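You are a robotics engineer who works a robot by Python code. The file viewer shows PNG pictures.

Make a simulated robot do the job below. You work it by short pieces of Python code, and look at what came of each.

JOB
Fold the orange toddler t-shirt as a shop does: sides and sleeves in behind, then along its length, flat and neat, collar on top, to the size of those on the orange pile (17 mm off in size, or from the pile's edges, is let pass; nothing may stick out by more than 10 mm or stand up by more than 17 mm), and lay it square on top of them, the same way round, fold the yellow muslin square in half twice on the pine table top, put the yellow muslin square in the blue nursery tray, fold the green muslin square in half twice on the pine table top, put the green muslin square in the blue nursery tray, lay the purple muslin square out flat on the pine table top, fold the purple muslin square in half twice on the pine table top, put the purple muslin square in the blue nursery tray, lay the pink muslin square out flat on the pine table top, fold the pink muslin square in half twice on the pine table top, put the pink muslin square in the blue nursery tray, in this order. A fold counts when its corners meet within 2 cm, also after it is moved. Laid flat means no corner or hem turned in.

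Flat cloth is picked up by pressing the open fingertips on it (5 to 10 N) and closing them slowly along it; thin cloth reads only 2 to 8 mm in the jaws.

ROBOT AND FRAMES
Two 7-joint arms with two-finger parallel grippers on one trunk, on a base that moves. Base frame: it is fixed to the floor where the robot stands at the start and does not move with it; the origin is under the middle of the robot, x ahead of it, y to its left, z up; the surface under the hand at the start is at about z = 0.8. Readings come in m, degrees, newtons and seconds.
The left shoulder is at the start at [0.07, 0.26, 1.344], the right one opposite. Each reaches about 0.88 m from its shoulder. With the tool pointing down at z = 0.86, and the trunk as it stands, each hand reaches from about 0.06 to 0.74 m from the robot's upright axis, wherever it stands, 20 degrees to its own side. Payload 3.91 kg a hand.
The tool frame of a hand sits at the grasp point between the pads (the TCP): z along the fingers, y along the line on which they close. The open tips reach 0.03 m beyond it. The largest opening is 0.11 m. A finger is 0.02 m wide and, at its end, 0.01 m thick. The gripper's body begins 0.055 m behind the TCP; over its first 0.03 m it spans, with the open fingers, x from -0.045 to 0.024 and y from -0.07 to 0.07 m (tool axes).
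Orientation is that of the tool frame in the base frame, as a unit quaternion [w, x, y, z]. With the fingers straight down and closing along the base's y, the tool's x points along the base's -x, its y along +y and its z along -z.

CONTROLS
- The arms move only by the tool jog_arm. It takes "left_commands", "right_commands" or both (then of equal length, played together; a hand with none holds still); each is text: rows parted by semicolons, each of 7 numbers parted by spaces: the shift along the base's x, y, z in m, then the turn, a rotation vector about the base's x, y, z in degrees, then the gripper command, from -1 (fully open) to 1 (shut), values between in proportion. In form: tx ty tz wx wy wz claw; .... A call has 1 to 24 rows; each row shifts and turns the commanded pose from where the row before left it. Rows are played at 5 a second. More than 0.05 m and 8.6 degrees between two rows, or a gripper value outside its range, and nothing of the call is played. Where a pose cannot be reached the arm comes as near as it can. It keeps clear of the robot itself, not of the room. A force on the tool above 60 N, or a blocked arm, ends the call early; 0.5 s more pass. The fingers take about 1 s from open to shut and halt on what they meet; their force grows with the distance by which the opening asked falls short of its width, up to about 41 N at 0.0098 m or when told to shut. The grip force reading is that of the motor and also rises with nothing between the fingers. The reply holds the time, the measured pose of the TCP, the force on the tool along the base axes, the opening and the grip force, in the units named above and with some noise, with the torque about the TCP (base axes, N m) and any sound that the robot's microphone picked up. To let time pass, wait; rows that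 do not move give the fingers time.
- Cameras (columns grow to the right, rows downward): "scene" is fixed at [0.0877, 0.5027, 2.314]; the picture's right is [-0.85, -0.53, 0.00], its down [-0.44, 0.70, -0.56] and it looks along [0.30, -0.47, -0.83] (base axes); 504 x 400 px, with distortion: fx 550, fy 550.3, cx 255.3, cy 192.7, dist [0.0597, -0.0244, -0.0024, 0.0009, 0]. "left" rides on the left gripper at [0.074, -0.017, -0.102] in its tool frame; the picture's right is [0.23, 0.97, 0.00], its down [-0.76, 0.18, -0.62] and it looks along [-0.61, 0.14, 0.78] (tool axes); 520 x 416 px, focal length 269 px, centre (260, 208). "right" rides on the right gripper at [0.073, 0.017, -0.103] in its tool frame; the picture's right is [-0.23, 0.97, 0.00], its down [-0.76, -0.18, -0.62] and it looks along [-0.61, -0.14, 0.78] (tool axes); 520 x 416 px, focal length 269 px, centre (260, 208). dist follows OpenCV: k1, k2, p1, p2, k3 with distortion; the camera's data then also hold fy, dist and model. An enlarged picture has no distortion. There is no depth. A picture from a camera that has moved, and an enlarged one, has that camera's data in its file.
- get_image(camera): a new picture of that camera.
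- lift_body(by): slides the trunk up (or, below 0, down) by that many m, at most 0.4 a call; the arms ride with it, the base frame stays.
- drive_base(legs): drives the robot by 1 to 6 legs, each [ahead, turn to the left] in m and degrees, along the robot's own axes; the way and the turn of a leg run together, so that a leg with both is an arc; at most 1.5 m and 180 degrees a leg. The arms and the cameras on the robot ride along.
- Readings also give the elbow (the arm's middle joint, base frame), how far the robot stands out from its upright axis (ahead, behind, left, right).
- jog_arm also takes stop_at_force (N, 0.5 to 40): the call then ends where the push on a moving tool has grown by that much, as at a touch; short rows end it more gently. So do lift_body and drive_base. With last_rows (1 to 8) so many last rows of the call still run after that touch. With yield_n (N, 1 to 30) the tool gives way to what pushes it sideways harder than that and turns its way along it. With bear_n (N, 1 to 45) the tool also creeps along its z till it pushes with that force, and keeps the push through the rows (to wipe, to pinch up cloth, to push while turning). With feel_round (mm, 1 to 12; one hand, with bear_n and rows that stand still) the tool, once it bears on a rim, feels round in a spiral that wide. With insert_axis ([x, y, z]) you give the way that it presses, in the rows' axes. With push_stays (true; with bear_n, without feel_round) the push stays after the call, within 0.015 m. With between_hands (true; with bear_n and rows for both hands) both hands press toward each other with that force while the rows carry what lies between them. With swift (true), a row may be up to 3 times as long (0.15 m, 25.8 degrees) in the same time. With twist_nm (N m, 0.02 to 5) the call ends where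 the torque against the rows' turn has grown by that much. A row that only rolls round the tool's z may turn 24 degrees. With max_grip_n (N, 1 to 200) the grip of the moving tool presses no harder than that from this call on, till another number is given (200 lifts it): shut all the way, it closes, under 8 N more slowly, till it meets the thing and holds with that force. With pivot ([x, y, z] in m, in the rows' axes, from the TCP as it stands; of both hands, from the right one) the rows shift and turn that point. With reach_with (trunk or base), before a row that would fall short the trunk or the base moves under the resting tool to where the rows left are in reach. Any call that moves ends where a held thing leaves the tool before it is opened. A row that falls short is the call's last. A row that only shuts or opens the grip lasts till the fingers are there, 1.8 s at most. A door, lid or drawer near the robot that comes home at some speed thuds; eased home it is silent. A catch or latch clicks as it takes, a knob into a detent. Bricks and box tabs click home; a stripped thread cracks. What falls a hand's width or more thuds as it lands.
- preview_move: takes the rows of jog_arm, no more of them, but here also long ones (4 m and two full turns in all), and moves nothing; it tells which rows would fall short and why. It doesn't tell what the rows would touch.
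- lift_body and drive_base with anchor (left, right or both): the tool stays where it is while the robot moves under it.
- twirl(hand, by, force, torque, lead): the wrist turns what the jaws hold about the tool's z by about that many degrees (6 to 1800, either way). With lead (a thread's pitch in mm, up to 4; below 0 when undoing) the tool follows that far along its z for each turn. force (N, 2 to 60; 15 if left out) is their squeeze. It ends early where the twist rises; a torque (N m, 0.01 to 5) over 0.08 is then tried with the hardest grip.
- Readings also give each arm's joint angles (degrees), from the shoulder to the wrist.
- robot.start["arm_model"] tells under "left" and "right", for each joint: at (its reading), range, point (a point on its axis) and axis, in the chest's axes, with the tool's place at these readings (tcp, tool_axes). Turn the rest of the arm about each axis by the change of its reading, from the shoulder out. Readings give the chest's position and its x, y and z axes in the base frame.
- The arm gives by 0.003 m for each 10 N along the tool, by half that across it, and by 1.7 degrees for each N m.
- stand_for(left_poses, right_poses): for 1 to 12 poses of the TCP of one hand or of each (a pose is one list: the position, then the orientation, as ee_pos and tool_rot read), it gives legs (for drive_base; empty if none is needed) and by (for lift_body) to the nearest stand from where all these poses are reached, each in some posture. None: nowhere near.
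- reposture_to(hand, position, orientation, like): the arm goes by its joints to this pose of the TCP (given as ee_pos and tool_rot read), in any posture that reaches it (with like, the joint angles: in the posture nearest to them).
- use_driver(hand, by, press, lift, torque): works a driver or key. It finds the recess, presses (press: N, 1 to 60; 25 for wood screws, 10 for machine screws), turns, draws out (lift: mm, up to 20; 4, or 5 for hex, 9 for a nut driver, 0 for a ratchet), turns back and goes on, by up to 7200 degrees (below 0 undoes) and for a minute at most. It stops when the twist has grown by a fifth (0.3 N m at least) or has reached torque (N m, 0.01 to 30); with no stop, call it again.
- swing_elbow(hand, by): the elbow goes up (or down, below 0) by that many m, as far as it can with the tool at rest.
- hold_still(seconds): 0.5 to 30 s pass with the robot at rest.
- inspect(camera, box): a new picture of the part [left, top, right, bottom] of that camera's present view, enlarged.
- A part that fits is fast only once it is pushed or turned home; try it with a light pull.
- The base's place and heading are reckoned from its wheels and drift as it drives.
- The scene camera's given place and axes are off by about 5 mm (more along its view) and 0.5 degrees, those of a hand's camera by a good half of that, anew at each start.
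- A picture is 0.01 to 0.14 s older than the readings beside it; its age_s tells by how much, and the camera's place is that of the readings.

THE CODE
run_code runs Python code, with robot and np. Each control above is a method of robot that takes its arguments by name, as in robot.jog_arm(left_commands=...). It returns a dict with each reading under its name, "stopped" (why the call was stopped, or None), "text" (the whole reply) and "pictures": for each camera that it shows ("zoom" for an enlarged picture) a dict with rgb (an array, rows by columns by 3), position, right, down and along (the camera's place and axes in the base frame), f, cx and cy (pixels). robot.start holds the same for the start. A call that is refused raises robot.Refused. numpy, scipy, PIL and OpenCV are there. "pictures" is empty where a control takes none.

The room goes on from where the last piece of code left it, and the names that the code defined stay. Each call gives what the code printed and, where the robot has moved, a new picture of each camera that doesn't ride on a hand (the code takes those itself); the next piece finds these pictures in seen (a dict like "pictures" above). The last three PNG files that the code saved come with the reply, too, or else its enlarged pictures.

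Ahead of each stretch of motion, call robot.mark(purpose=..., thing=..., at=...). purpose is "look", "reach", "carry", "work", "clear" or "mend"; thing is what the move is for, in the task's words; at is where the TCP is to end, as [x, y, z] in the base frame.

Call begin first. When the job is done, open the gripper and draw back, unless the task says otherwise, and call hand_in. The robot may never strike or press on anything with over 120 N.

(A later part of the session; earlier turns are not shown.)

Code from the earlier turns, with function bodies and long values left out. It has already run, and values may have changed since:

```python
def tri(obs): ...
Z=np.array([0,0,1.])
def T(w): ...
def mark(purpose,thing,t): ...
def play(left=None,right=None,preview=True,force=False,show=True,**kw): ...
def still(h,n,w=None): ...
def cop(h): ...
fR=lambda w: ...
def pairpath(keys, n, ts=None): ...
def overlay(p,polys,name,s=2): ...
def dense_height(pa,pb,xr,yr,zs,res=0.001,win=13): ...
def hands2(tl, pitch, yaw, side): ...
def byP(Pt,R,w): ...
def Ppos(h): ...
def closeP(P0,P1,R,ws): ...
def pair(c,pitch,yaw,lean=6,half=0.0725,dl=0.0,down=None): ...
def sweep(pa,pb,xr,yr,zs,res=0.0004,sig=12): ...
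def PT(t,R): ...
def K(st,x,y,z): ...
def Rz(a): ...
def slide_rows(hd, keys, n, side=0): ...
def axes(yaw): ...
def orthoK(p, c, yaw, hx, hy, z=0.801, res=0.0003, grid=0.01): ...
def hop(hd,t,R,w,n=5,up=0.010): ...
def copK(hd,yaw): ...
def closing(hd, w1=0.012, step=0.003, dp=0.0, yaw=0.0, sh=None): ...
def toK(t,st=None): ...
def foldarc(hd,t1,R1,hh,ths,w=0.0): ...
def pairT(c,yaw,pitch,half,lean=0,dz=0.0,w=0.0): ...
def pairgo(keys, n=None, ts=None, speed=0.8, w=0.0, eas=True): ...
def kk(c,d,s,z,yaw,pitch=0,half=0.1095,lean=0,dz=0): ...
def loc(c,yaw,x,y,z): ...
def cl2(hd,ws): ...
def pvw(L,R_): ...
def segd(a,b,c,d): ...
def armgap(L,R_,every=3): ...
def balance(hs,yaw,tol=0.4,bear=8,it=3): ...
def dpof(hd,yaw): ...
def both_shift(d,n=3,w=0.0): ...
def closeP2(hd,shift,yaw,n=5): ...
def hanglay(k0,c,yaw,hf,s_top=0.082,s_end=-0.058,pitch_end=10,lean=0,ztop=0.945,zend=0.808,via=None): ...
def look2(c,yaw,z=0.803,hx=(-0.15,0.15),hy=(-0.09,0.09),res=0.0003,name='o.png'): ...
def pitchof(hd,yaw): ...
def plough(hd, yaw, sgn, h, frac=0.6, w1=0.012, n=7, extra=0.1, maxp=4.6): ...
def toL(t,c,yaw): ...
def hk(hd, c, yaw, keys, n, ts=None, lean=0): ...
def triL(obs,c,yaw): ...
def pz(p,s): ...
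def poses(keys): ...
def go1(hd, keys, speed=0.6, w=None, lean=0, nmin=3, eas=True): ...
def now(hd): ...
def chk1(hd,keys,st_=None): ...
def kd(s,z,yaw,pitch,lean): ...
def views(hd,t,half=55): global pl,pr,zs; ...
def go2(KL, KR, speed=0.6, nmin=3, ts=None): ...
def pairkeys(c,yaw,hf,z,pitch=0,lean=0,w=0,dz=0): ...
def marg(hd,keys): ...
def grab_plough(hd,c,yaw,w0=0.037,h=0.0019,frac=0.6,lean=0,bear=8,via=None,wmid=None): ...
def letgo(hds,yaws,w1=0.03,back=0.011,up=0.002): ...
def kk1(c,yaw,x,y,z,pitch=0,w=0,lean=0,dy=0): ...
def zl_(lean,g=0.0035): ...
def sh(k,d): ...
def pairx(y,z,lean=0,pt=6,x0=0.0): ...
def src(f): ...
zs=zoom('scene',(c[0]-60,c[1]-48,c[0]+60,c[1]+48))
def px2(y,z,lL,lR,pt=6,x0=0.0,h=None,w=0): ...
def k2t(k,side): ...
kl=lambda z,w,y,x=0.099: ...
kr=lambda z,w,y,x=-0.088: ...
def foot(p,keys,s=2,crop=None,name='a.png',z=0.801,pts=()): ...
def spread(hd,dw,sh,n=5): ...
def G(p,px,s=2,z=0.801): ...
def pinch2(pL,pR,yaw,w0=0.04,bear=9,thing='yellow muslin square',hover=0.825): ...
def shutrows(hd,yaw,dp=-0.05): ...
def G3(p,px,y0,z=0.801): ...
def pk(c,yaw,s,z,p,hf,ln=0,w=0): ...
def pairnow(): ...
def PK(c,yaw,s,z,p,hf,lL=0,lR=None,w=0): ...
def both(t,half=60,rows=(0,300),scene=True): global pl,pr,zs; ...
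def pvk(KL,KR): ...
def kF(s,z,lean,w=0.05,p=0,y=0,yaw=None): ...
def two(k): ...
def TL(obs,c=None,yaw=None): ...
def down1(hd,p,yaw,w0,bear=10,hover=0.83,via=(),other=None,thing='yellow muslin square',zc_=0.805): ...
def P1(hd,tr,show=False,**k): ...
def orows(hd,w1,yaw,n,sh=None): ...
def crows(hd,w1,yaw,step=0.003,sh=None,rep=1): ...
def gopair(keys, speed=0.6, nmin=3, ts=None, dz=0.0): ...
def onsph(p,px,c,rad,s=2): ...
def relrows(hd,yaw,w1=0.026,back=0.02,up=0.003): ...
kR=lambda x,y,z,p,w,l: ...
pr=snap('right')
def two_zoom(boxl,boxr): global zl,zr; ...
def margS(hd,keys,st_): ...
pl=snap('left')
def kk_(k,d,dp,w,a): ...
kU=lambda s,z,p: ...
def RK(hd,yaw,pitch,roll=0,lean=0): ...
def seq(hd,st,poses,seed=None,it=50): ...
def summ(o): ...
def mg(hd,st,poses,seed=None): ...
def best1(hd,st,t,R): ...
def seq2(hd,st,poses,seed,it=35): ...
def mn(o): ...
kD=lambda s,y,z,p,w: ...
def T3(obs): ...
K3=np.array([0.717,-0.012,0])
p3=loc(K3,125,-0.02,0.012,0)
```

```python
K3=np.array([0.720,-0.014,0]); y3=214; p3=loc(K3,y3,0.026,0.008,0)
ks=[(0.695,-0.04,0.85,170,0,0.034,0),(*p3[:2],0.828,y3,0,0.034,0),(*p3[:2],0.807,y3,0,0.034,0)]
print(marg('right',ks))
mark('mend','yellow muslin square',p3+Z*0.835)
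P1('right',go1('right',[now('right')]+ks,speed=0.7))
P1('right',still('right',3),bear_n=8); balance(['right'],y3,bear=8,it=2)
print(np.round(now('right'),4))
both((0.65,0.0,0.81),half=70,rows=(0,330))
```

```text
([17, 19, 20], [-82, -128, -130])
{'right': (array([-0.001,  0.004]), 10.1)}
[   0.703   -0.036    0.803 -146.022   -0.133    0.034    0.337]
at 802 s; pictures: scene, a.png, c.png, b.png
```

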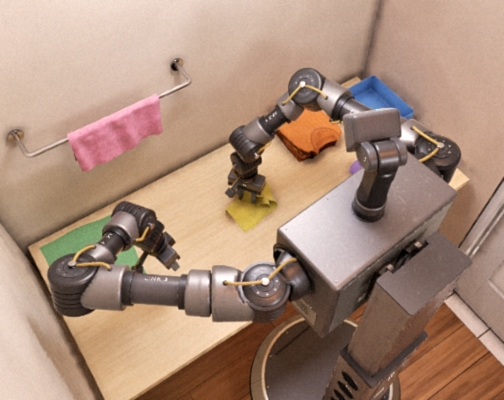

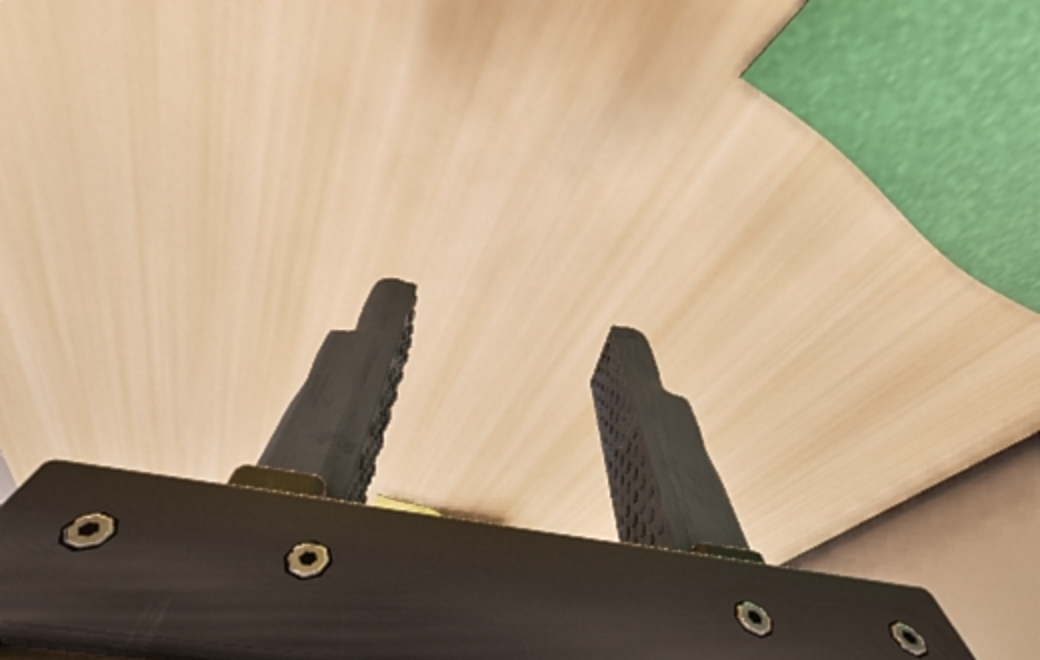

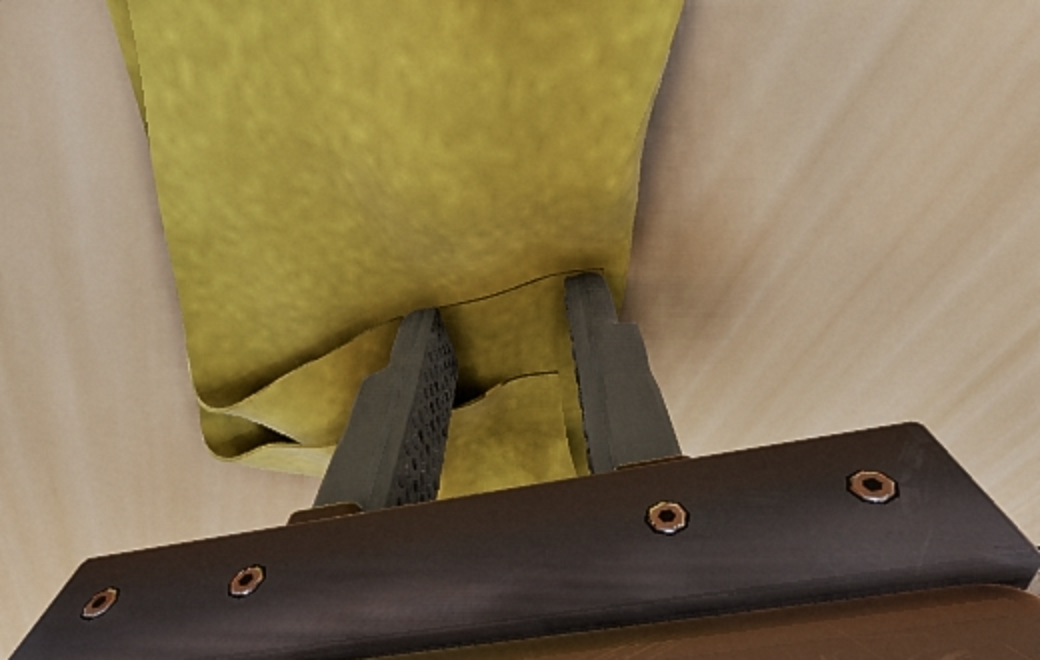

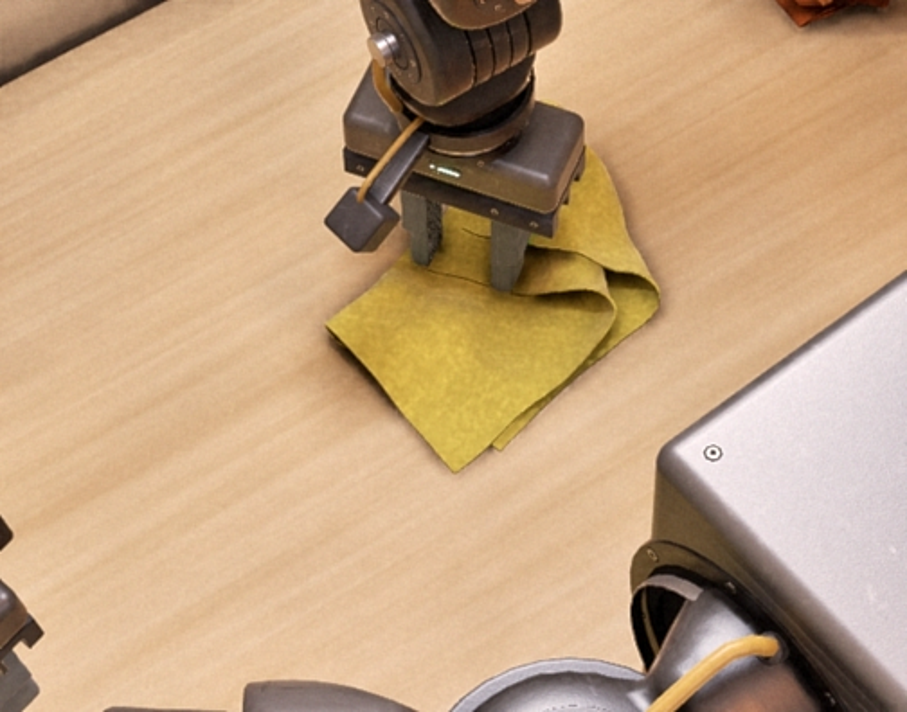

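```python
def nowy(hd,ref):
    k=list(now(hd)); k[3]=ref+((k[3]-ref+180)%360-180); return tuple(k)
r=P1('right',crows('right',0,y3),bear_n=8,show=True)
print([k for k in r if 'grip' in k or 'open' in k])
g=[r[k] for k in r if k.startswith('right') and 'grip' in k and 'force' in k]
print(g)
if g and g[0]>20:
    P1('right',go1('right',[nowy('right',y3),(*p3[:2],0.825,y3,0,0,0),(0.68,-0.055,0.865,190,0,0,0),(0.66,-0.10,0.885,150,0,0,0),(0.655,-0.14,0.875,115,0,0,0)],speed=0.55),show=True)
both((0.65,-0.03,0.81),half=70,rows=(0,330))
```

```text
t=805.4 stance [ 0.192 -0.034  4.706  1.272]
  l p [0.598 0.306 0.93 ] z [ 0.04 -0.18 -0.98] x [-0.21  0.96 -0.18] w 0.0505 g 0.2 F [ 0.6 -0.5 -0.2] q [  94   53 -116  119  -59   -5   71] elb [0.47 0.53 1.28]
  r p [ 0.703 -0.035  0.834] z [ 0.   -0.01 -1.  ] x [-0.56  0.83 -0.01] w 0.0015 g 41.3 F [-0.1 -1.   8.5] q [  88   -3 -128   80  -52    4 -124] elb [ 0.66 -0.22  1.24]
['left_grip_width', 'left_gripper_force', 'right_grip_width', 'right_gripper_force']
[41.3]
t=812.8 stance [ 0.193 -0.035  4.706  1.273]
  l p [0.599 0.306 0.93 ] z [ 0.04 -0.18 -0.98] x [-0.21  0.96 -0.18] w 0.0505 g 0.0 F [ 0.7 -0.4  0. ] q [  94   53 -116  119  -59   -5   70] elb [0.47 0.53 1.28]
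  r p [ 0.654 -0.141  0.901] z [ 0.01  0.   -1.  ] x [0.91 0.42 0.01] w 0.0015 g 41.2 F [-0.1  0.3 -0.4] q [  90   19 -114  110  -67   -8  -22] elb [ 0.66 -0.36  1.26]
at 813 s; pictures: scene, a.png, c.png, b.png
```

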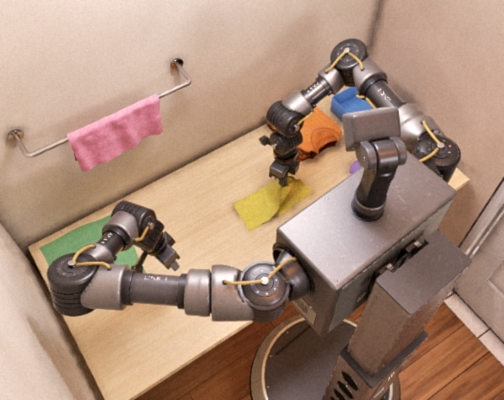

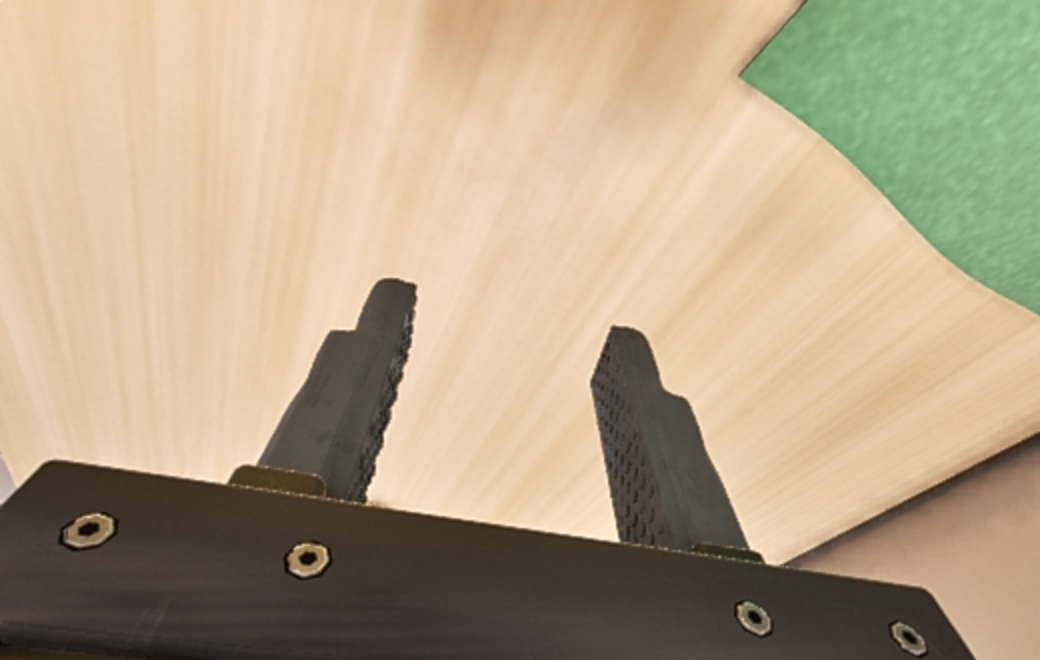

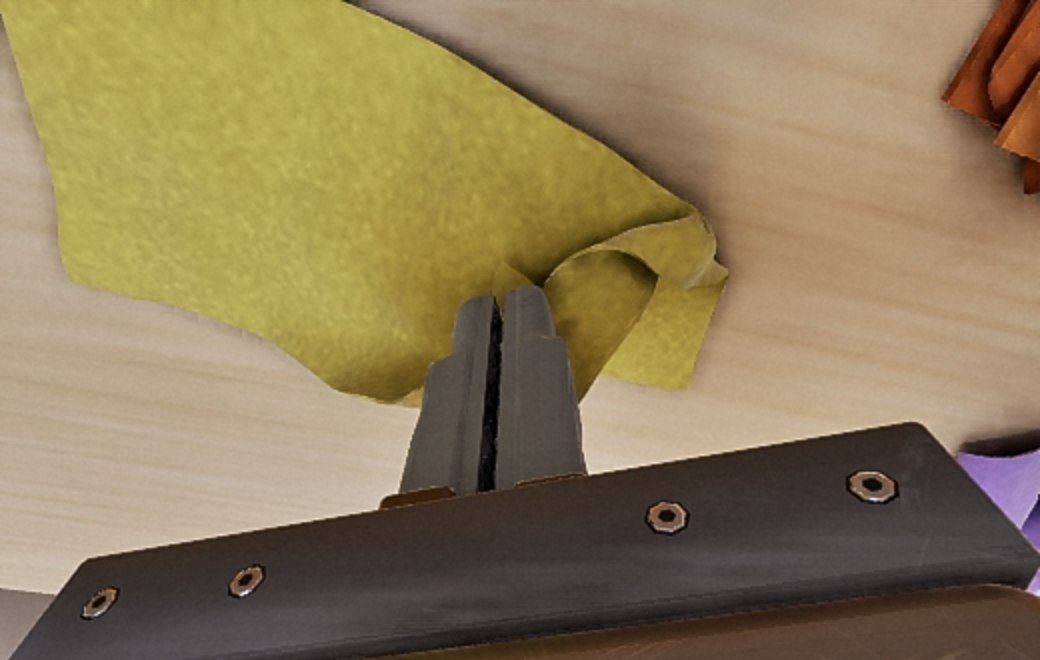

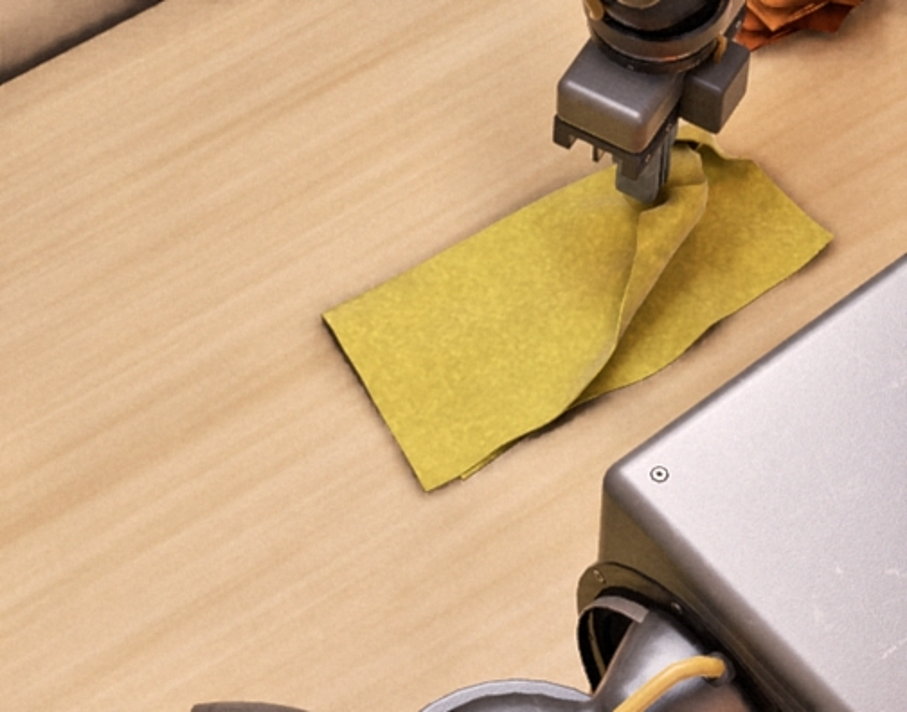

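```python
K2=G(zs,(426,492),1.8,0.802); D1=G(zs,(322,314),1.8,0.804); print(K2.round(4),D1.round(4),G(zs,(463,480),1.8,0.801).round(4),G(pr,(68,277),2,0.802).round(4))
y2=np.degrees(np.arctan2(*(D1-K2)[1::-1])); print(y2)
K2=K2+np.array([0.003,0.001,0]); p2=loc(K2,y2,0.021,-0.010,0)
kL=[now('left'),(p2[0],p2[1]+0.05,0.875,y2,0,0.03,4),(*p2[:2],0.835,y2,0,0.03,0)]
kR=[nowy('right',115),(0.645,-0.145,0.872,108,5,0,0),(0.635,-0.15,0.865,100,10,0,0)]
L,R_=go2(kL,kR,speed=0.7); armgap(L,R_,every=20)
mark('mend','yellow muslin square',p2+Z*0.835); play(L,R_,show=False)
both((0.65,-0.03,0.81),half=70,rows=(0,330))
foot(pl,[(*p2[:2],0.8,y2,0,0.03,0)],crop=(0,0,520,330),name='a.png',z=0.802);
```

```text
[0.598 0.025 0.802] [0.714 0.011 0.804] [0.594 0.005 0.801] [0.602 0.028 0.802]
-6.662137172703242
0 wrist 0.470 fore 0.470 [  89.   52. -108.  119.  -64.   -6.   71.] [  90.   19. -114.  110.  -67.   -8.  -22.]
11 wrist 0.204 fore 0.204 [  84.   -1. -113.   96.  -67.   -8.   85.] [  84.   30. -107.  115.  -64.  -11.  -14.]
at 816 s; pictures: scene, c.png, b.png, a.png
```

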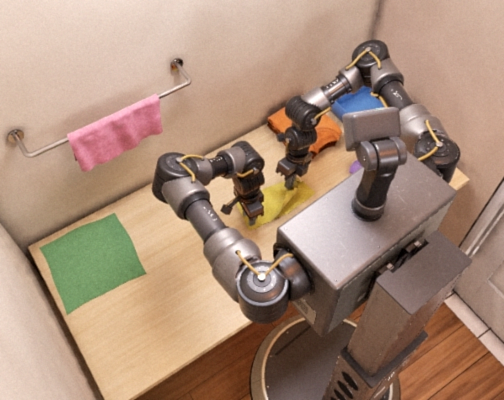

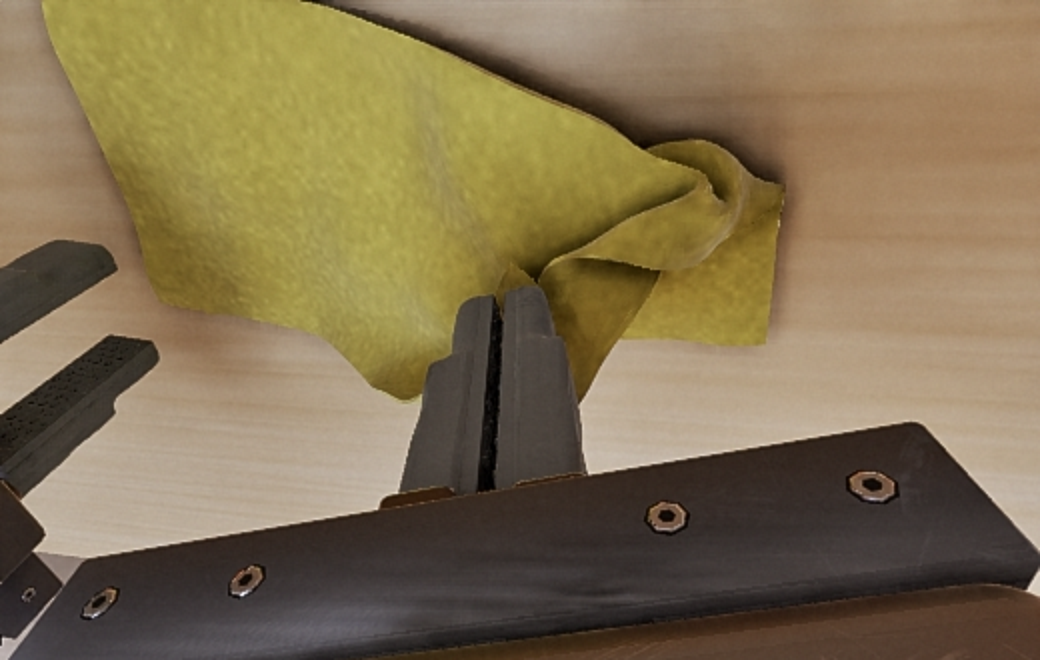

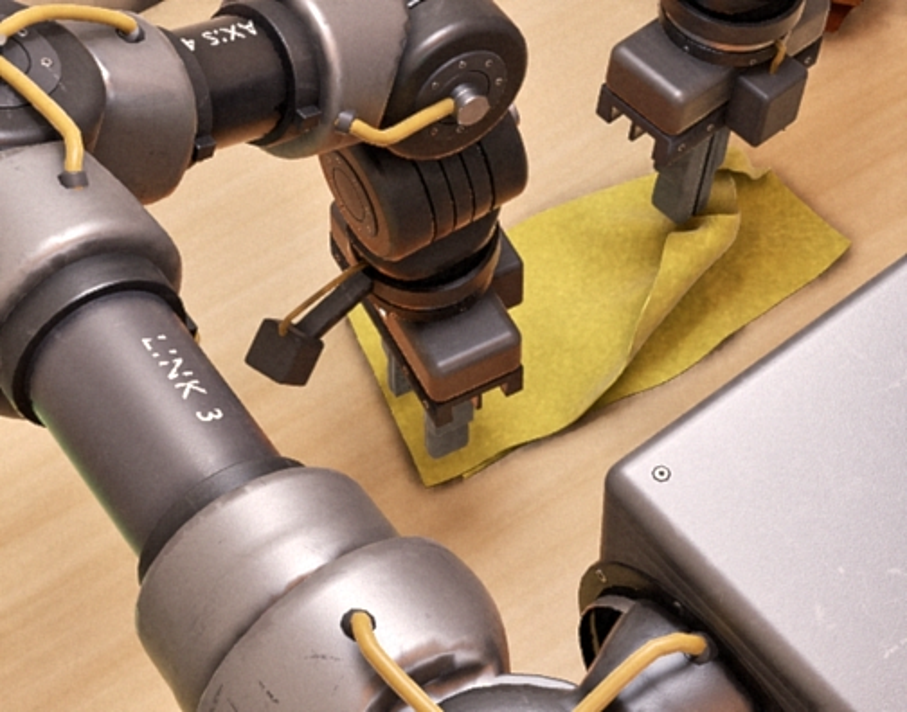

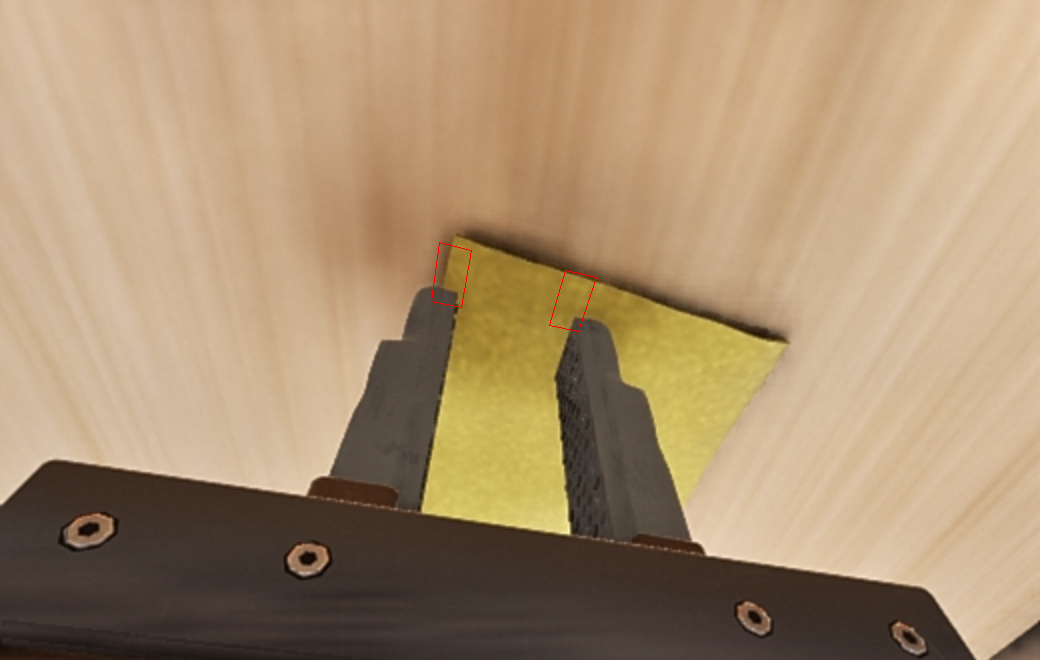

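```python
p2=loc(p2,y2,0.002,0,0)
P1('left',go1('left',[now('left'),(*p2[:2],0.82,y2,0,0.03,0),(*p2[:2],0.805,y2,0,0.03,0)],speed=0.5))
P1('left',still('left',3),bear_n=9); balance(['left'],y2,bear=9,it=2)
r=P1('left',crows('left',0,y2),bear_n=9,show=True)
def hk(c,psi,s,z,p,hf=0.092,ll=3,dr=0.02):
    a,b=axes(psi); q=loc(c,psi,s,0,z); pr_=np.radians(p); back=(-a*np.sin(pr_)+Z*np.cos(pr_))*dr
    return (*(q+b*hf),psi,p,0,ll),(*(q-b*hf+back),psi+90,8,0,-p)
cF=(0.68,0.02); yF=15
if r['left_gripper_force']>20:
    kk=[hk((0.64,-0.06),3,0.0,0.88,0,hf=0.085),hk((0.67,-0.04),8,0.0,0.98,5),hk(cF,12,0.06,1.06,12),hk(cF,yF,0.135,1.06,20)]
    L,R_=go2([now('left')]+[k[0] for k in kk],[nowy('right',100)]+[k[1] for k in kk],speed=0.6); armgap(L,R_,every=4)
    mark('mend','yellow muslin square',np.array(kk[-1][0][:3])+Z*0.03); play(L,R_)
both((0.75,0.03,0.92),half=75,rows=(0,330))
```

```text
left cop -0.011 dp -0.19
left cop -0.0105 dp -0.17
{'left': (array([-0.006, -0.003]), 11.4)}
t=822.6 stance [ 0.192 -0.035  4.706  1.272]
  l p [0.622 0.012 0.832] z [ 0.  0. -1.] x [0.12 0.99 0.  ] w 0.0015 g 41.2 F [-0.4 -0.9  7.6] q [  82   -2 -116   91  -64   -9   82] elb [0.61 0.22 1.2 ]
  r p [ 0.636 -0.155  0.895] z [-0.04  0.17 -0.99] x [ 0.99  0.17 -0.01] w 0.0015 g 40.8 F [-0.4  0.  -0.4] q [  86   29 -110  114  -61  -10  -13] elb [ 0.64 -0.42  1.24]
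0 wrist 0.208 fore 0.208 [  81.   -0. -113.   92.  -67.  -10.   82.] [  85.   29. -108.  114.  -63.  -10.  -12.]
4 wrist 0.212 fore 0.212 [  89.    4. -111.  100.  -66.   -5.   93.] [  90.   28. -109.  116.  -65.   -8.   -2.]
8 wrist 0.224 fore 0.224 [ 103.    7. -111.  109.  -65.    2.  103.] [ 104.   27. -109.  118.  -65.    1.   -2.]
12 wrist 0.228 fore 0.228 [ 114.   14. -112.  110.  -66.    7.  101.] [ 113.   19. -108.  107.  -64.    9.   -6.]
16 wrist 0.226 fore 0.226 [ 114.   16. -113.  103.  -67.    3.   95.] [ 112.   14. -108.   94.  -63.    7.  -15.]
19 wrist 0.225 fore 0.225 [ 113.   16. -113.   98.  -68.   -1.   92.] [ 109.   13. -106.   87.  -63.    4.  -22.]
t=827.3 stance [ 0.193 -0.035  4.706  1.273]
  l p [0.777 0.144 1.084] z [ 0.34  0.04 -0.94] x [-0.25  0.97 -0.05] w 0.0015 g 40.8 F [ 0.6 -0.4  0. ] q [ 112   16 -114   98  -68   -1   92] elb [0.58 0.33 1.4 ]
  r p [ 0.819 -0.042  1.106] z [ 0.3   0.22 -0.93] x [0.92 0.19 0.34] w 0.0015 g 40.3 F [-0.1  0.2 -0.4] q [ 108   13 -104   87  -65    3  -22] elb [ 0.65 -0.32  1.38]
at 828 s; pictures: scene, a.png, c.png, b.png
```

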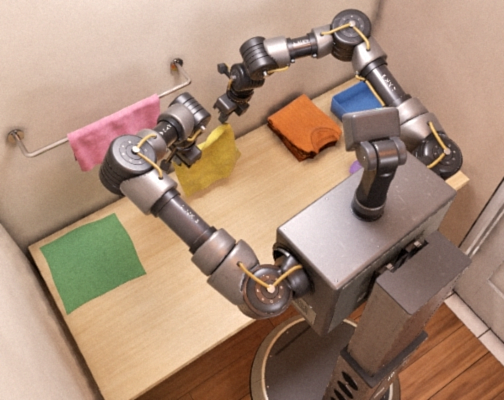

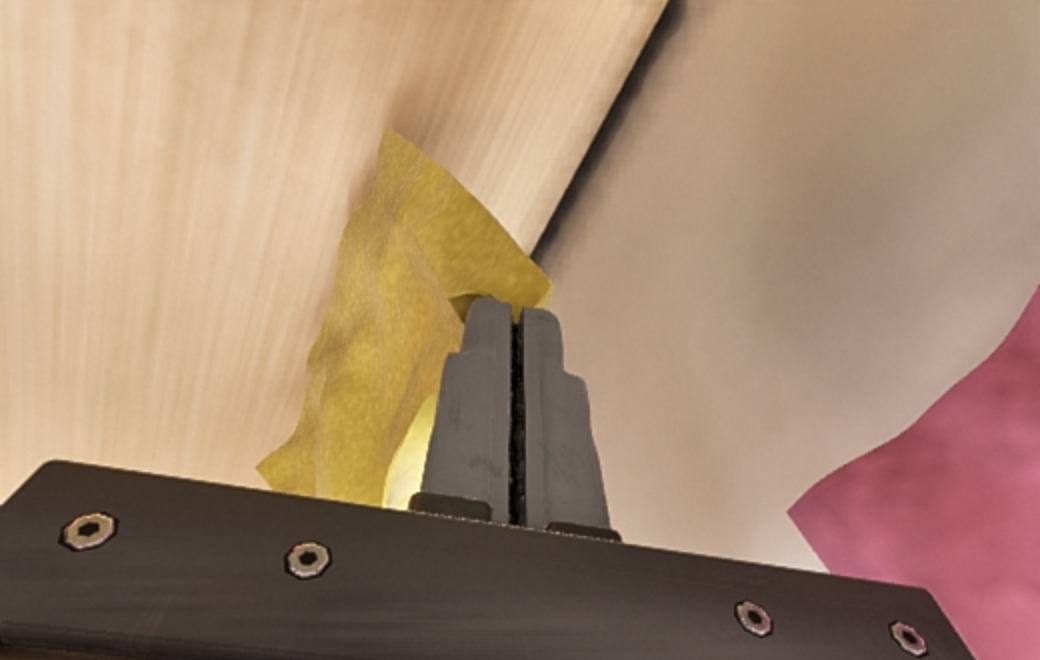

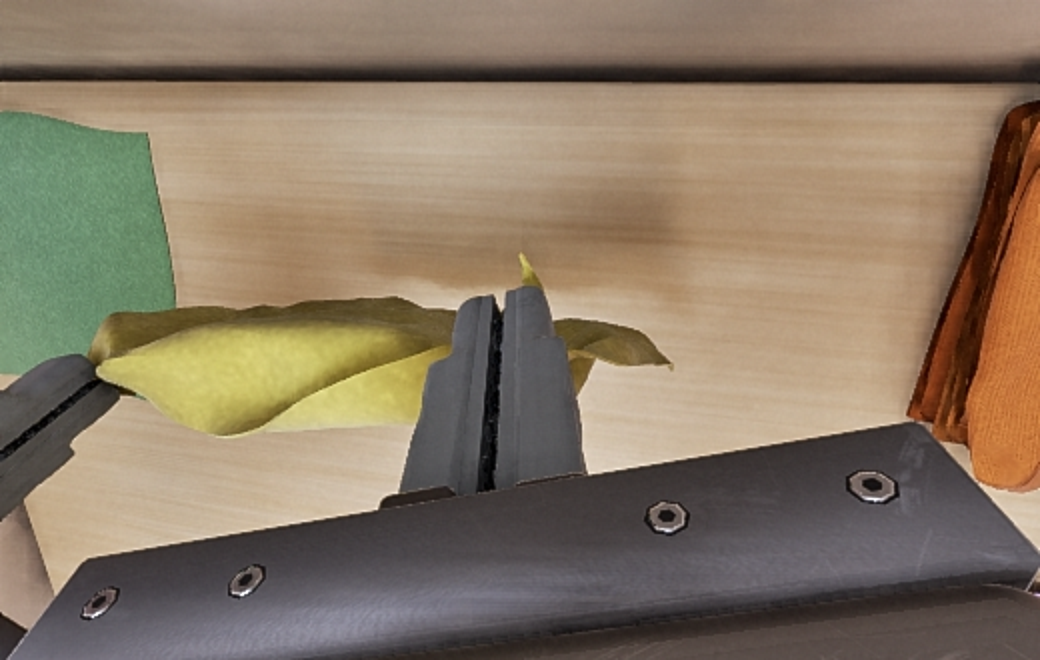

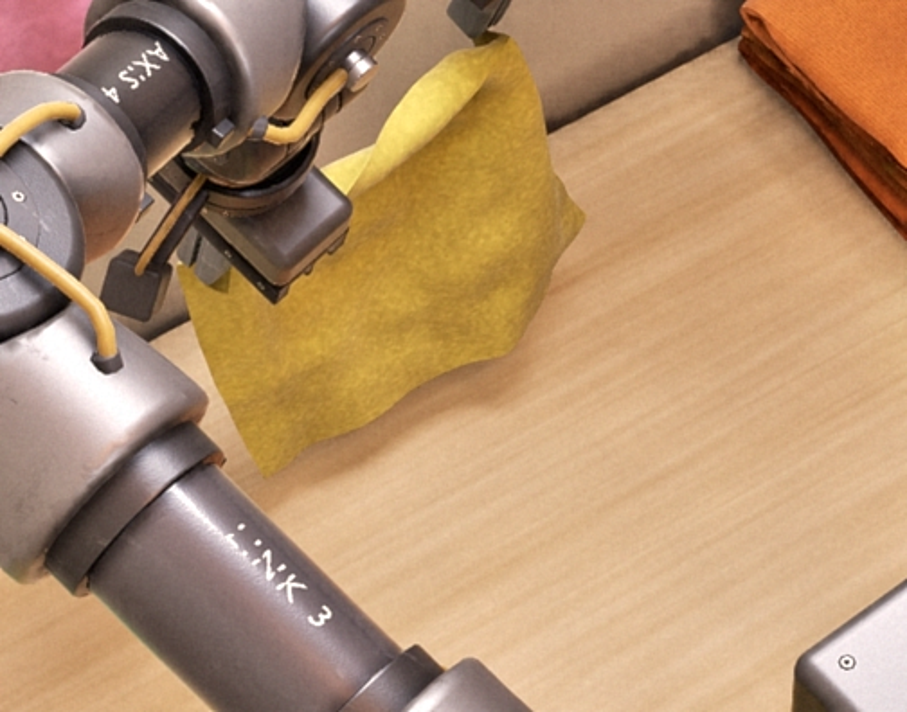

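```python
def hk2(s,z,p,p2,hf=0.094,dz=None):
    l_,r_=hk(cF,yF,s,z,p,hf=hf); a,b=axes(yF)
    q=loc(cF,yF,s,-hf,z)+(-a*np.sin(np.radians(dz))+Z*np.cos(np.radians(dz)))*0.02
    return l_,(*q,yF+90,8,0,-p2)
kk=[hk2(0.125,1.018,22,24,dz=5),hk2(0.085,0.988,26,28,dz=15),hk2(0.035,0.94,30,33,dz=30),hk2(-0.025,0.88,33,38,dz=50),hk2(-0.078,0.832,35,42,dz=70),hk2(-0.108,0.812,35,42,dz=80)]
print(marg('left',[k[0] for k in kk]),marg('right',[k[1] for k in kk]))
L,R_=go2([now('left')]+[k[0] for k in kk],[nowy('right',100)]+[k[1] for k in kk],speed=0.45); armgap(L,R_,every=8); print(pvw(L,R_))
mark('mend','yellow muslin square',np.array(kk[-1][0][:3])+Z*0.025); play(L,R_)
both((0.66,0.0,0.81),half=70,rows=(0,330))
```

```text
([16, 15, 12, 6, 0, -9], [94, 106, 123, 147, 170, 172]) ([21, 21, 19, 15, 15, 15], [-21, -12, -2, 12, -39, -15])
0 wrist 0.226 fore 0.226 [ 111.   16. -113.   98.  -68.   -3.   92.] [ 107.   13. -105.   88.  -63.    1.  -22.]
8 wrist 0.227 fore 0.227 [ 103.   10. -119.  118.  -70.  -27.  116.] [  96.   19. -106.  114.  -63.  -30.   -7.]
16 wrist 0.226 fore 0.226 [  90.  -15. -138.  125.  -82.  -46.  160.] [  84.    4. -130.  128.  -77.  -69.   35.]
22 wrist 0.234 fore 0.234 [  82.  -23. -145.  123.  -84.  -48.  172.] [  52.   25. -104.  128.  -65.  -87.  -14.]
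left hand would fall short: row 21, 22, 23 (row 21: joint 2, 3, 5, 7 at its end (1 is at the shoulder); short by 0.012 m and 0.0 degrees; another posture of the arm reaches the last pose; with reach_with the robot looks for a place from which the rows are in r
PREVIEW: left hand would fall short: row 21, 22, 23 (row 21: joint 2, 3, 5, 7 at its end (1 is at the shoulder); short by 0.012 m and 0.0 degrees; another posture of the arm reaches the last pose; with reach_with the robot looks for a place from which the rows are in reach)
right hand would fall short: row 19, 20, 21, 22 (row 19: joint 3, 5 at its end (1 is at the shoulder); short by 0.009 m and 1.0 degrees; another posture of the arm reaches the last pose; with reach_with the robot looks for a place from which the rows are in reach)
at 830 s; pictures: scene, a.png, c.png, b.png
```

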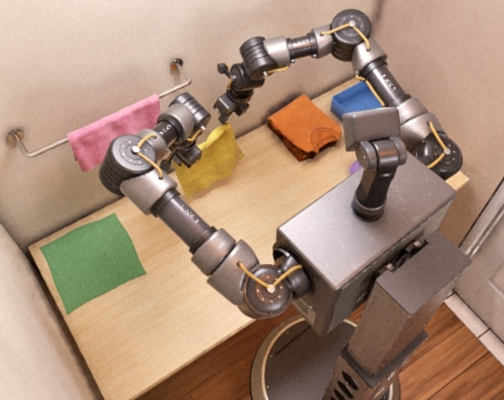

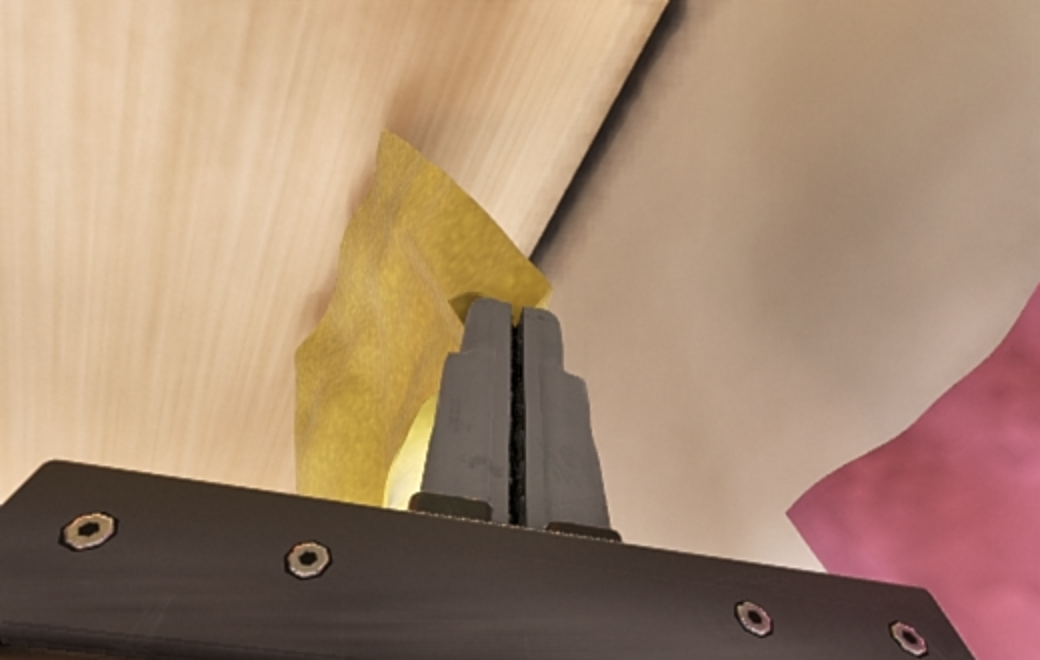

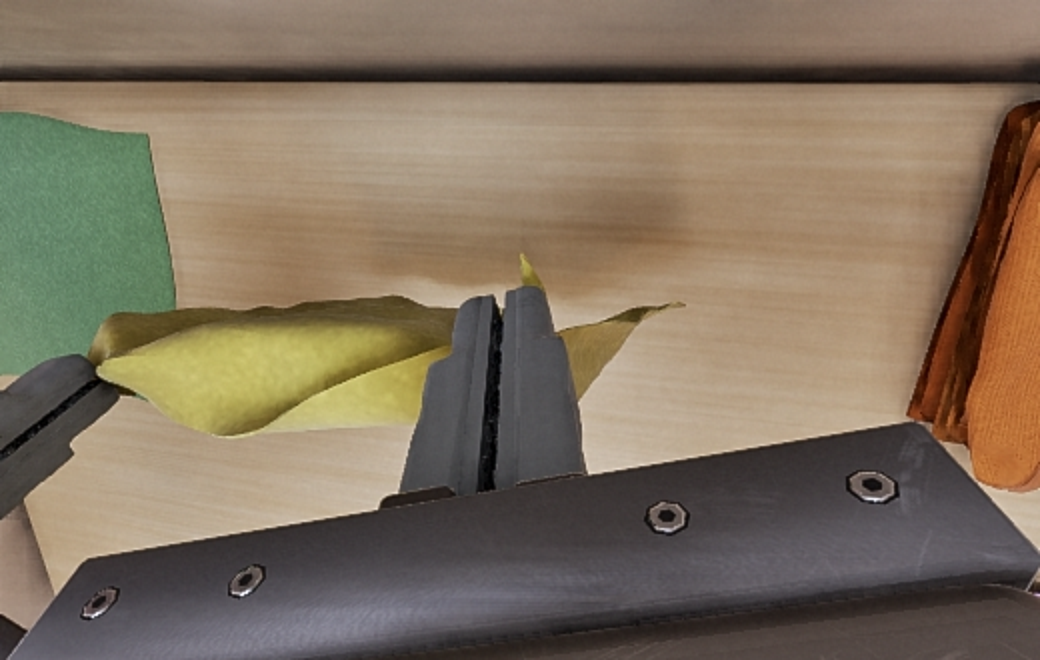

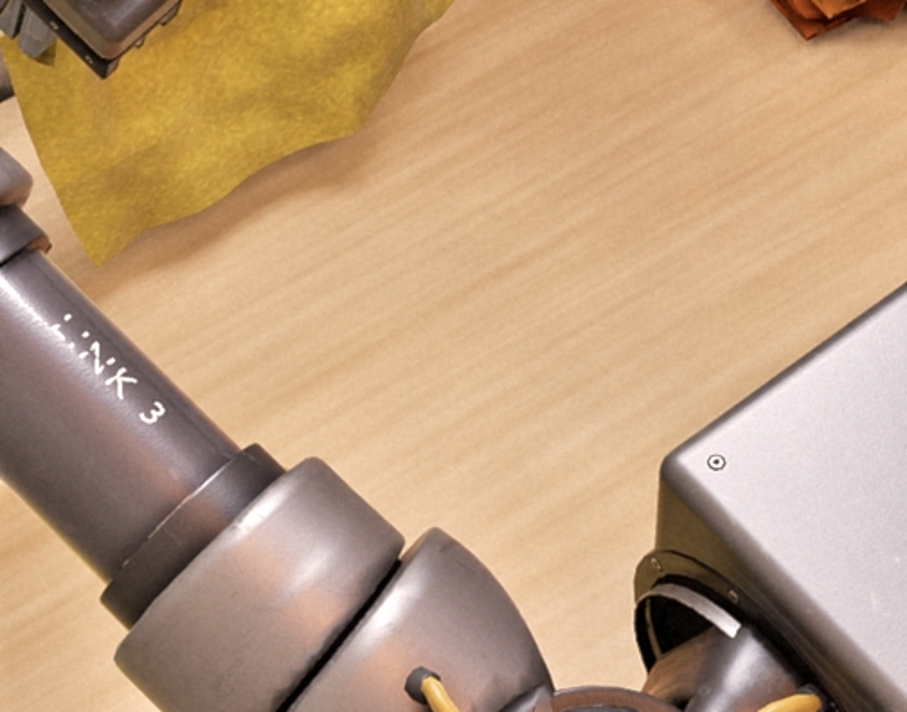

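```python
cF=(0.68,0.01)
kk=[hk2(0.152,1.016,22,26,dz=5),hk2(0.115,0.986,25,28,dz=15),hk2(0.068,0.94,27,31,dz=30),hk2(0.008,0.88,28,33,dz=50),hk2(-0.045,0.832,29,35,dz=70),hk2(-0.075,0.812,29,35,dz=80)]
print(marg('left',[k[0] for k in kk]),marg('right',[k[1] for k in kk]))
L,R_=go2([now('left')]+[k[0] for k in kk],[nowy('right',100)]+[k[1] for k in kk],speed=0.45); print(len(L),pvw(L,R_))
mark('mend','yellow muslin square',np.array(kk[-1][0][:3])+Z*0.025); play(L,R_)
both((0.68,0.0,0.81),half=70,rows=(0,330))
```

```text
([16, 15, 14, 10, 6, 2], [89, 99, 110, 125, 141, 150]) ([21, 21, 21, 19, 18, 18], [-26, -19, -12, -7, -10, -23])
23 every row is in reach
t=834.8 stance [ 0.193 -0.035  4.706  1.271]
  l p [0.569 0.079 0.839] z [ 0.47  0.07 -0.88] x [-0.23  0.97 -0.05] w 0.0015 g 40.8 F [ 0.6 -0.3  0. ] q [  84  -12 -136  120  -77  -46  149] elb [0.61 0.16 1.21]
  r p [ 0.598 -0.114  0.84 ] z [ 0.52  0.26 -0.82] x [0.81 0.14 0.56] w 0.0015 g 40.8 F [-0.2  0.1  0.6] q [  74   18 -124  126  -53  -69   -4] elb [ 0.64 -0.35  1.16]
at 835 s; pictures: scene, a.png, c.png, b.png
```

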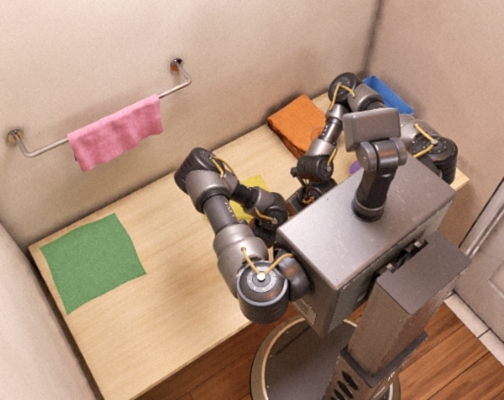

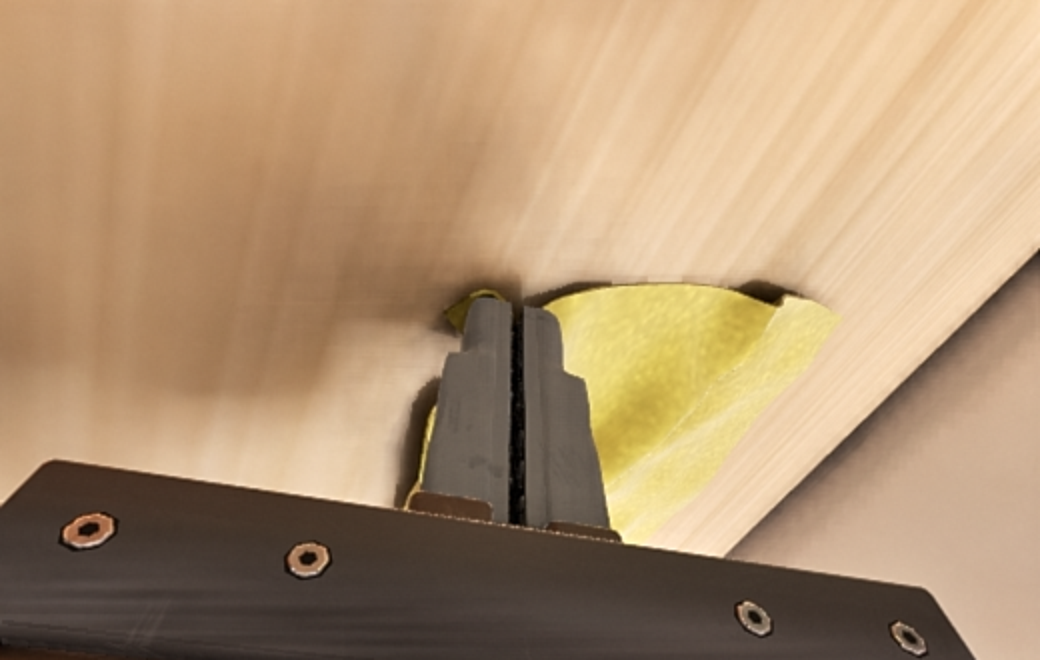

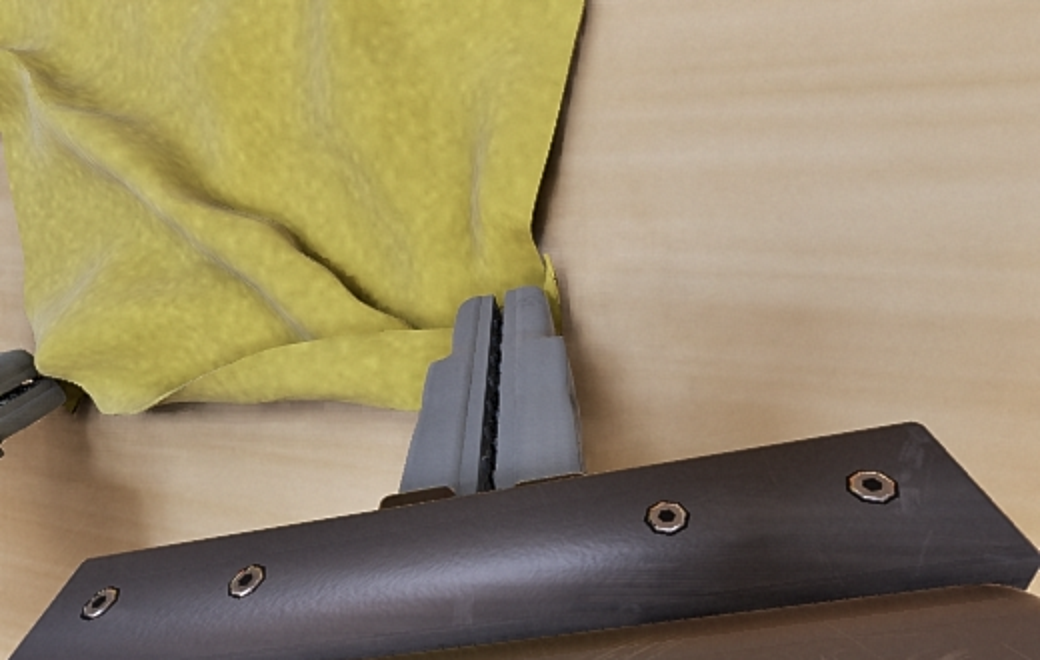

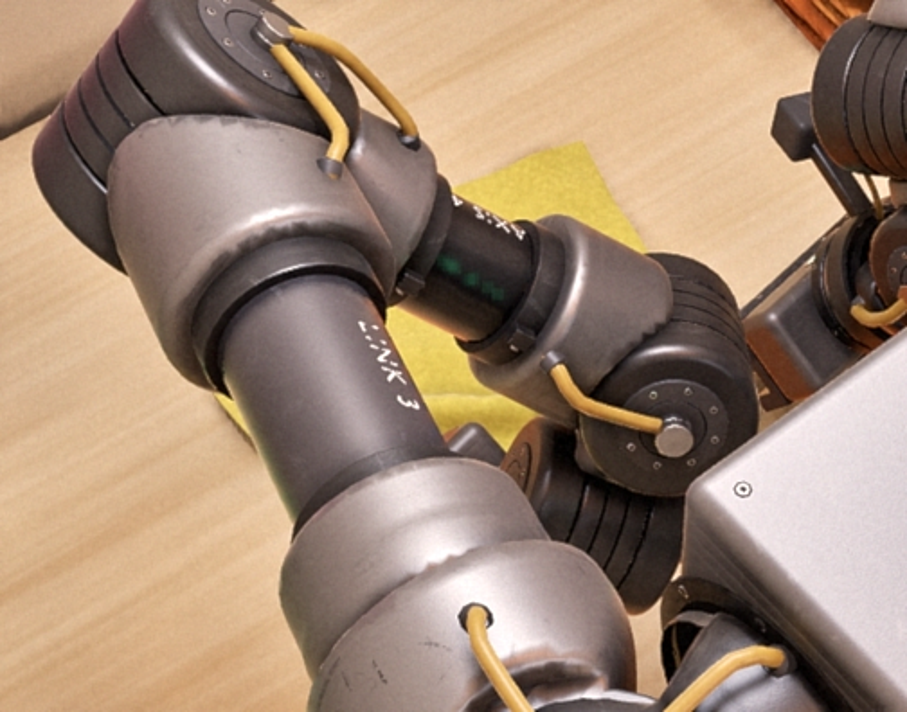

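```python
k=now('left'); q=loc(k,yF,-0.022,0.006,0.81)
mark('mend','yellow muslin square',q+Z*0.028)
P1('left',go1('left',[k,(*q,yF,20,0,3)],speed=0.3),show=True)
both((0.68,0.0,0.81),half=70,rows=(0,330),scene=False)
```

```text
t=836.2 stance [ 0.193 -0.035  4.706  1.271]
  l p [0.55  0.08  0.838] z [ 0.35  0.04 -0.94] x [-0.24  0.97 -0.05] w 0.0015 g 41.1 F [ 0.7 -0.4 -0.1] q [  84   -6 -132  122  -72  -41  141] elb [0.62 0.2  1.22]
  r p [ 0.598 -0.113  0.84 ] z [ 0.52  0.26 -0.82] x [0.81 0.14 0.56] w 0.0015 g 40.4 F [0.  0.  0.4] q [  74   18 -124  126  -53  -69   -4] elb [ 0.64 -0.35  1.16]
at 836 s; pictures: scene, a.png, c.png
```

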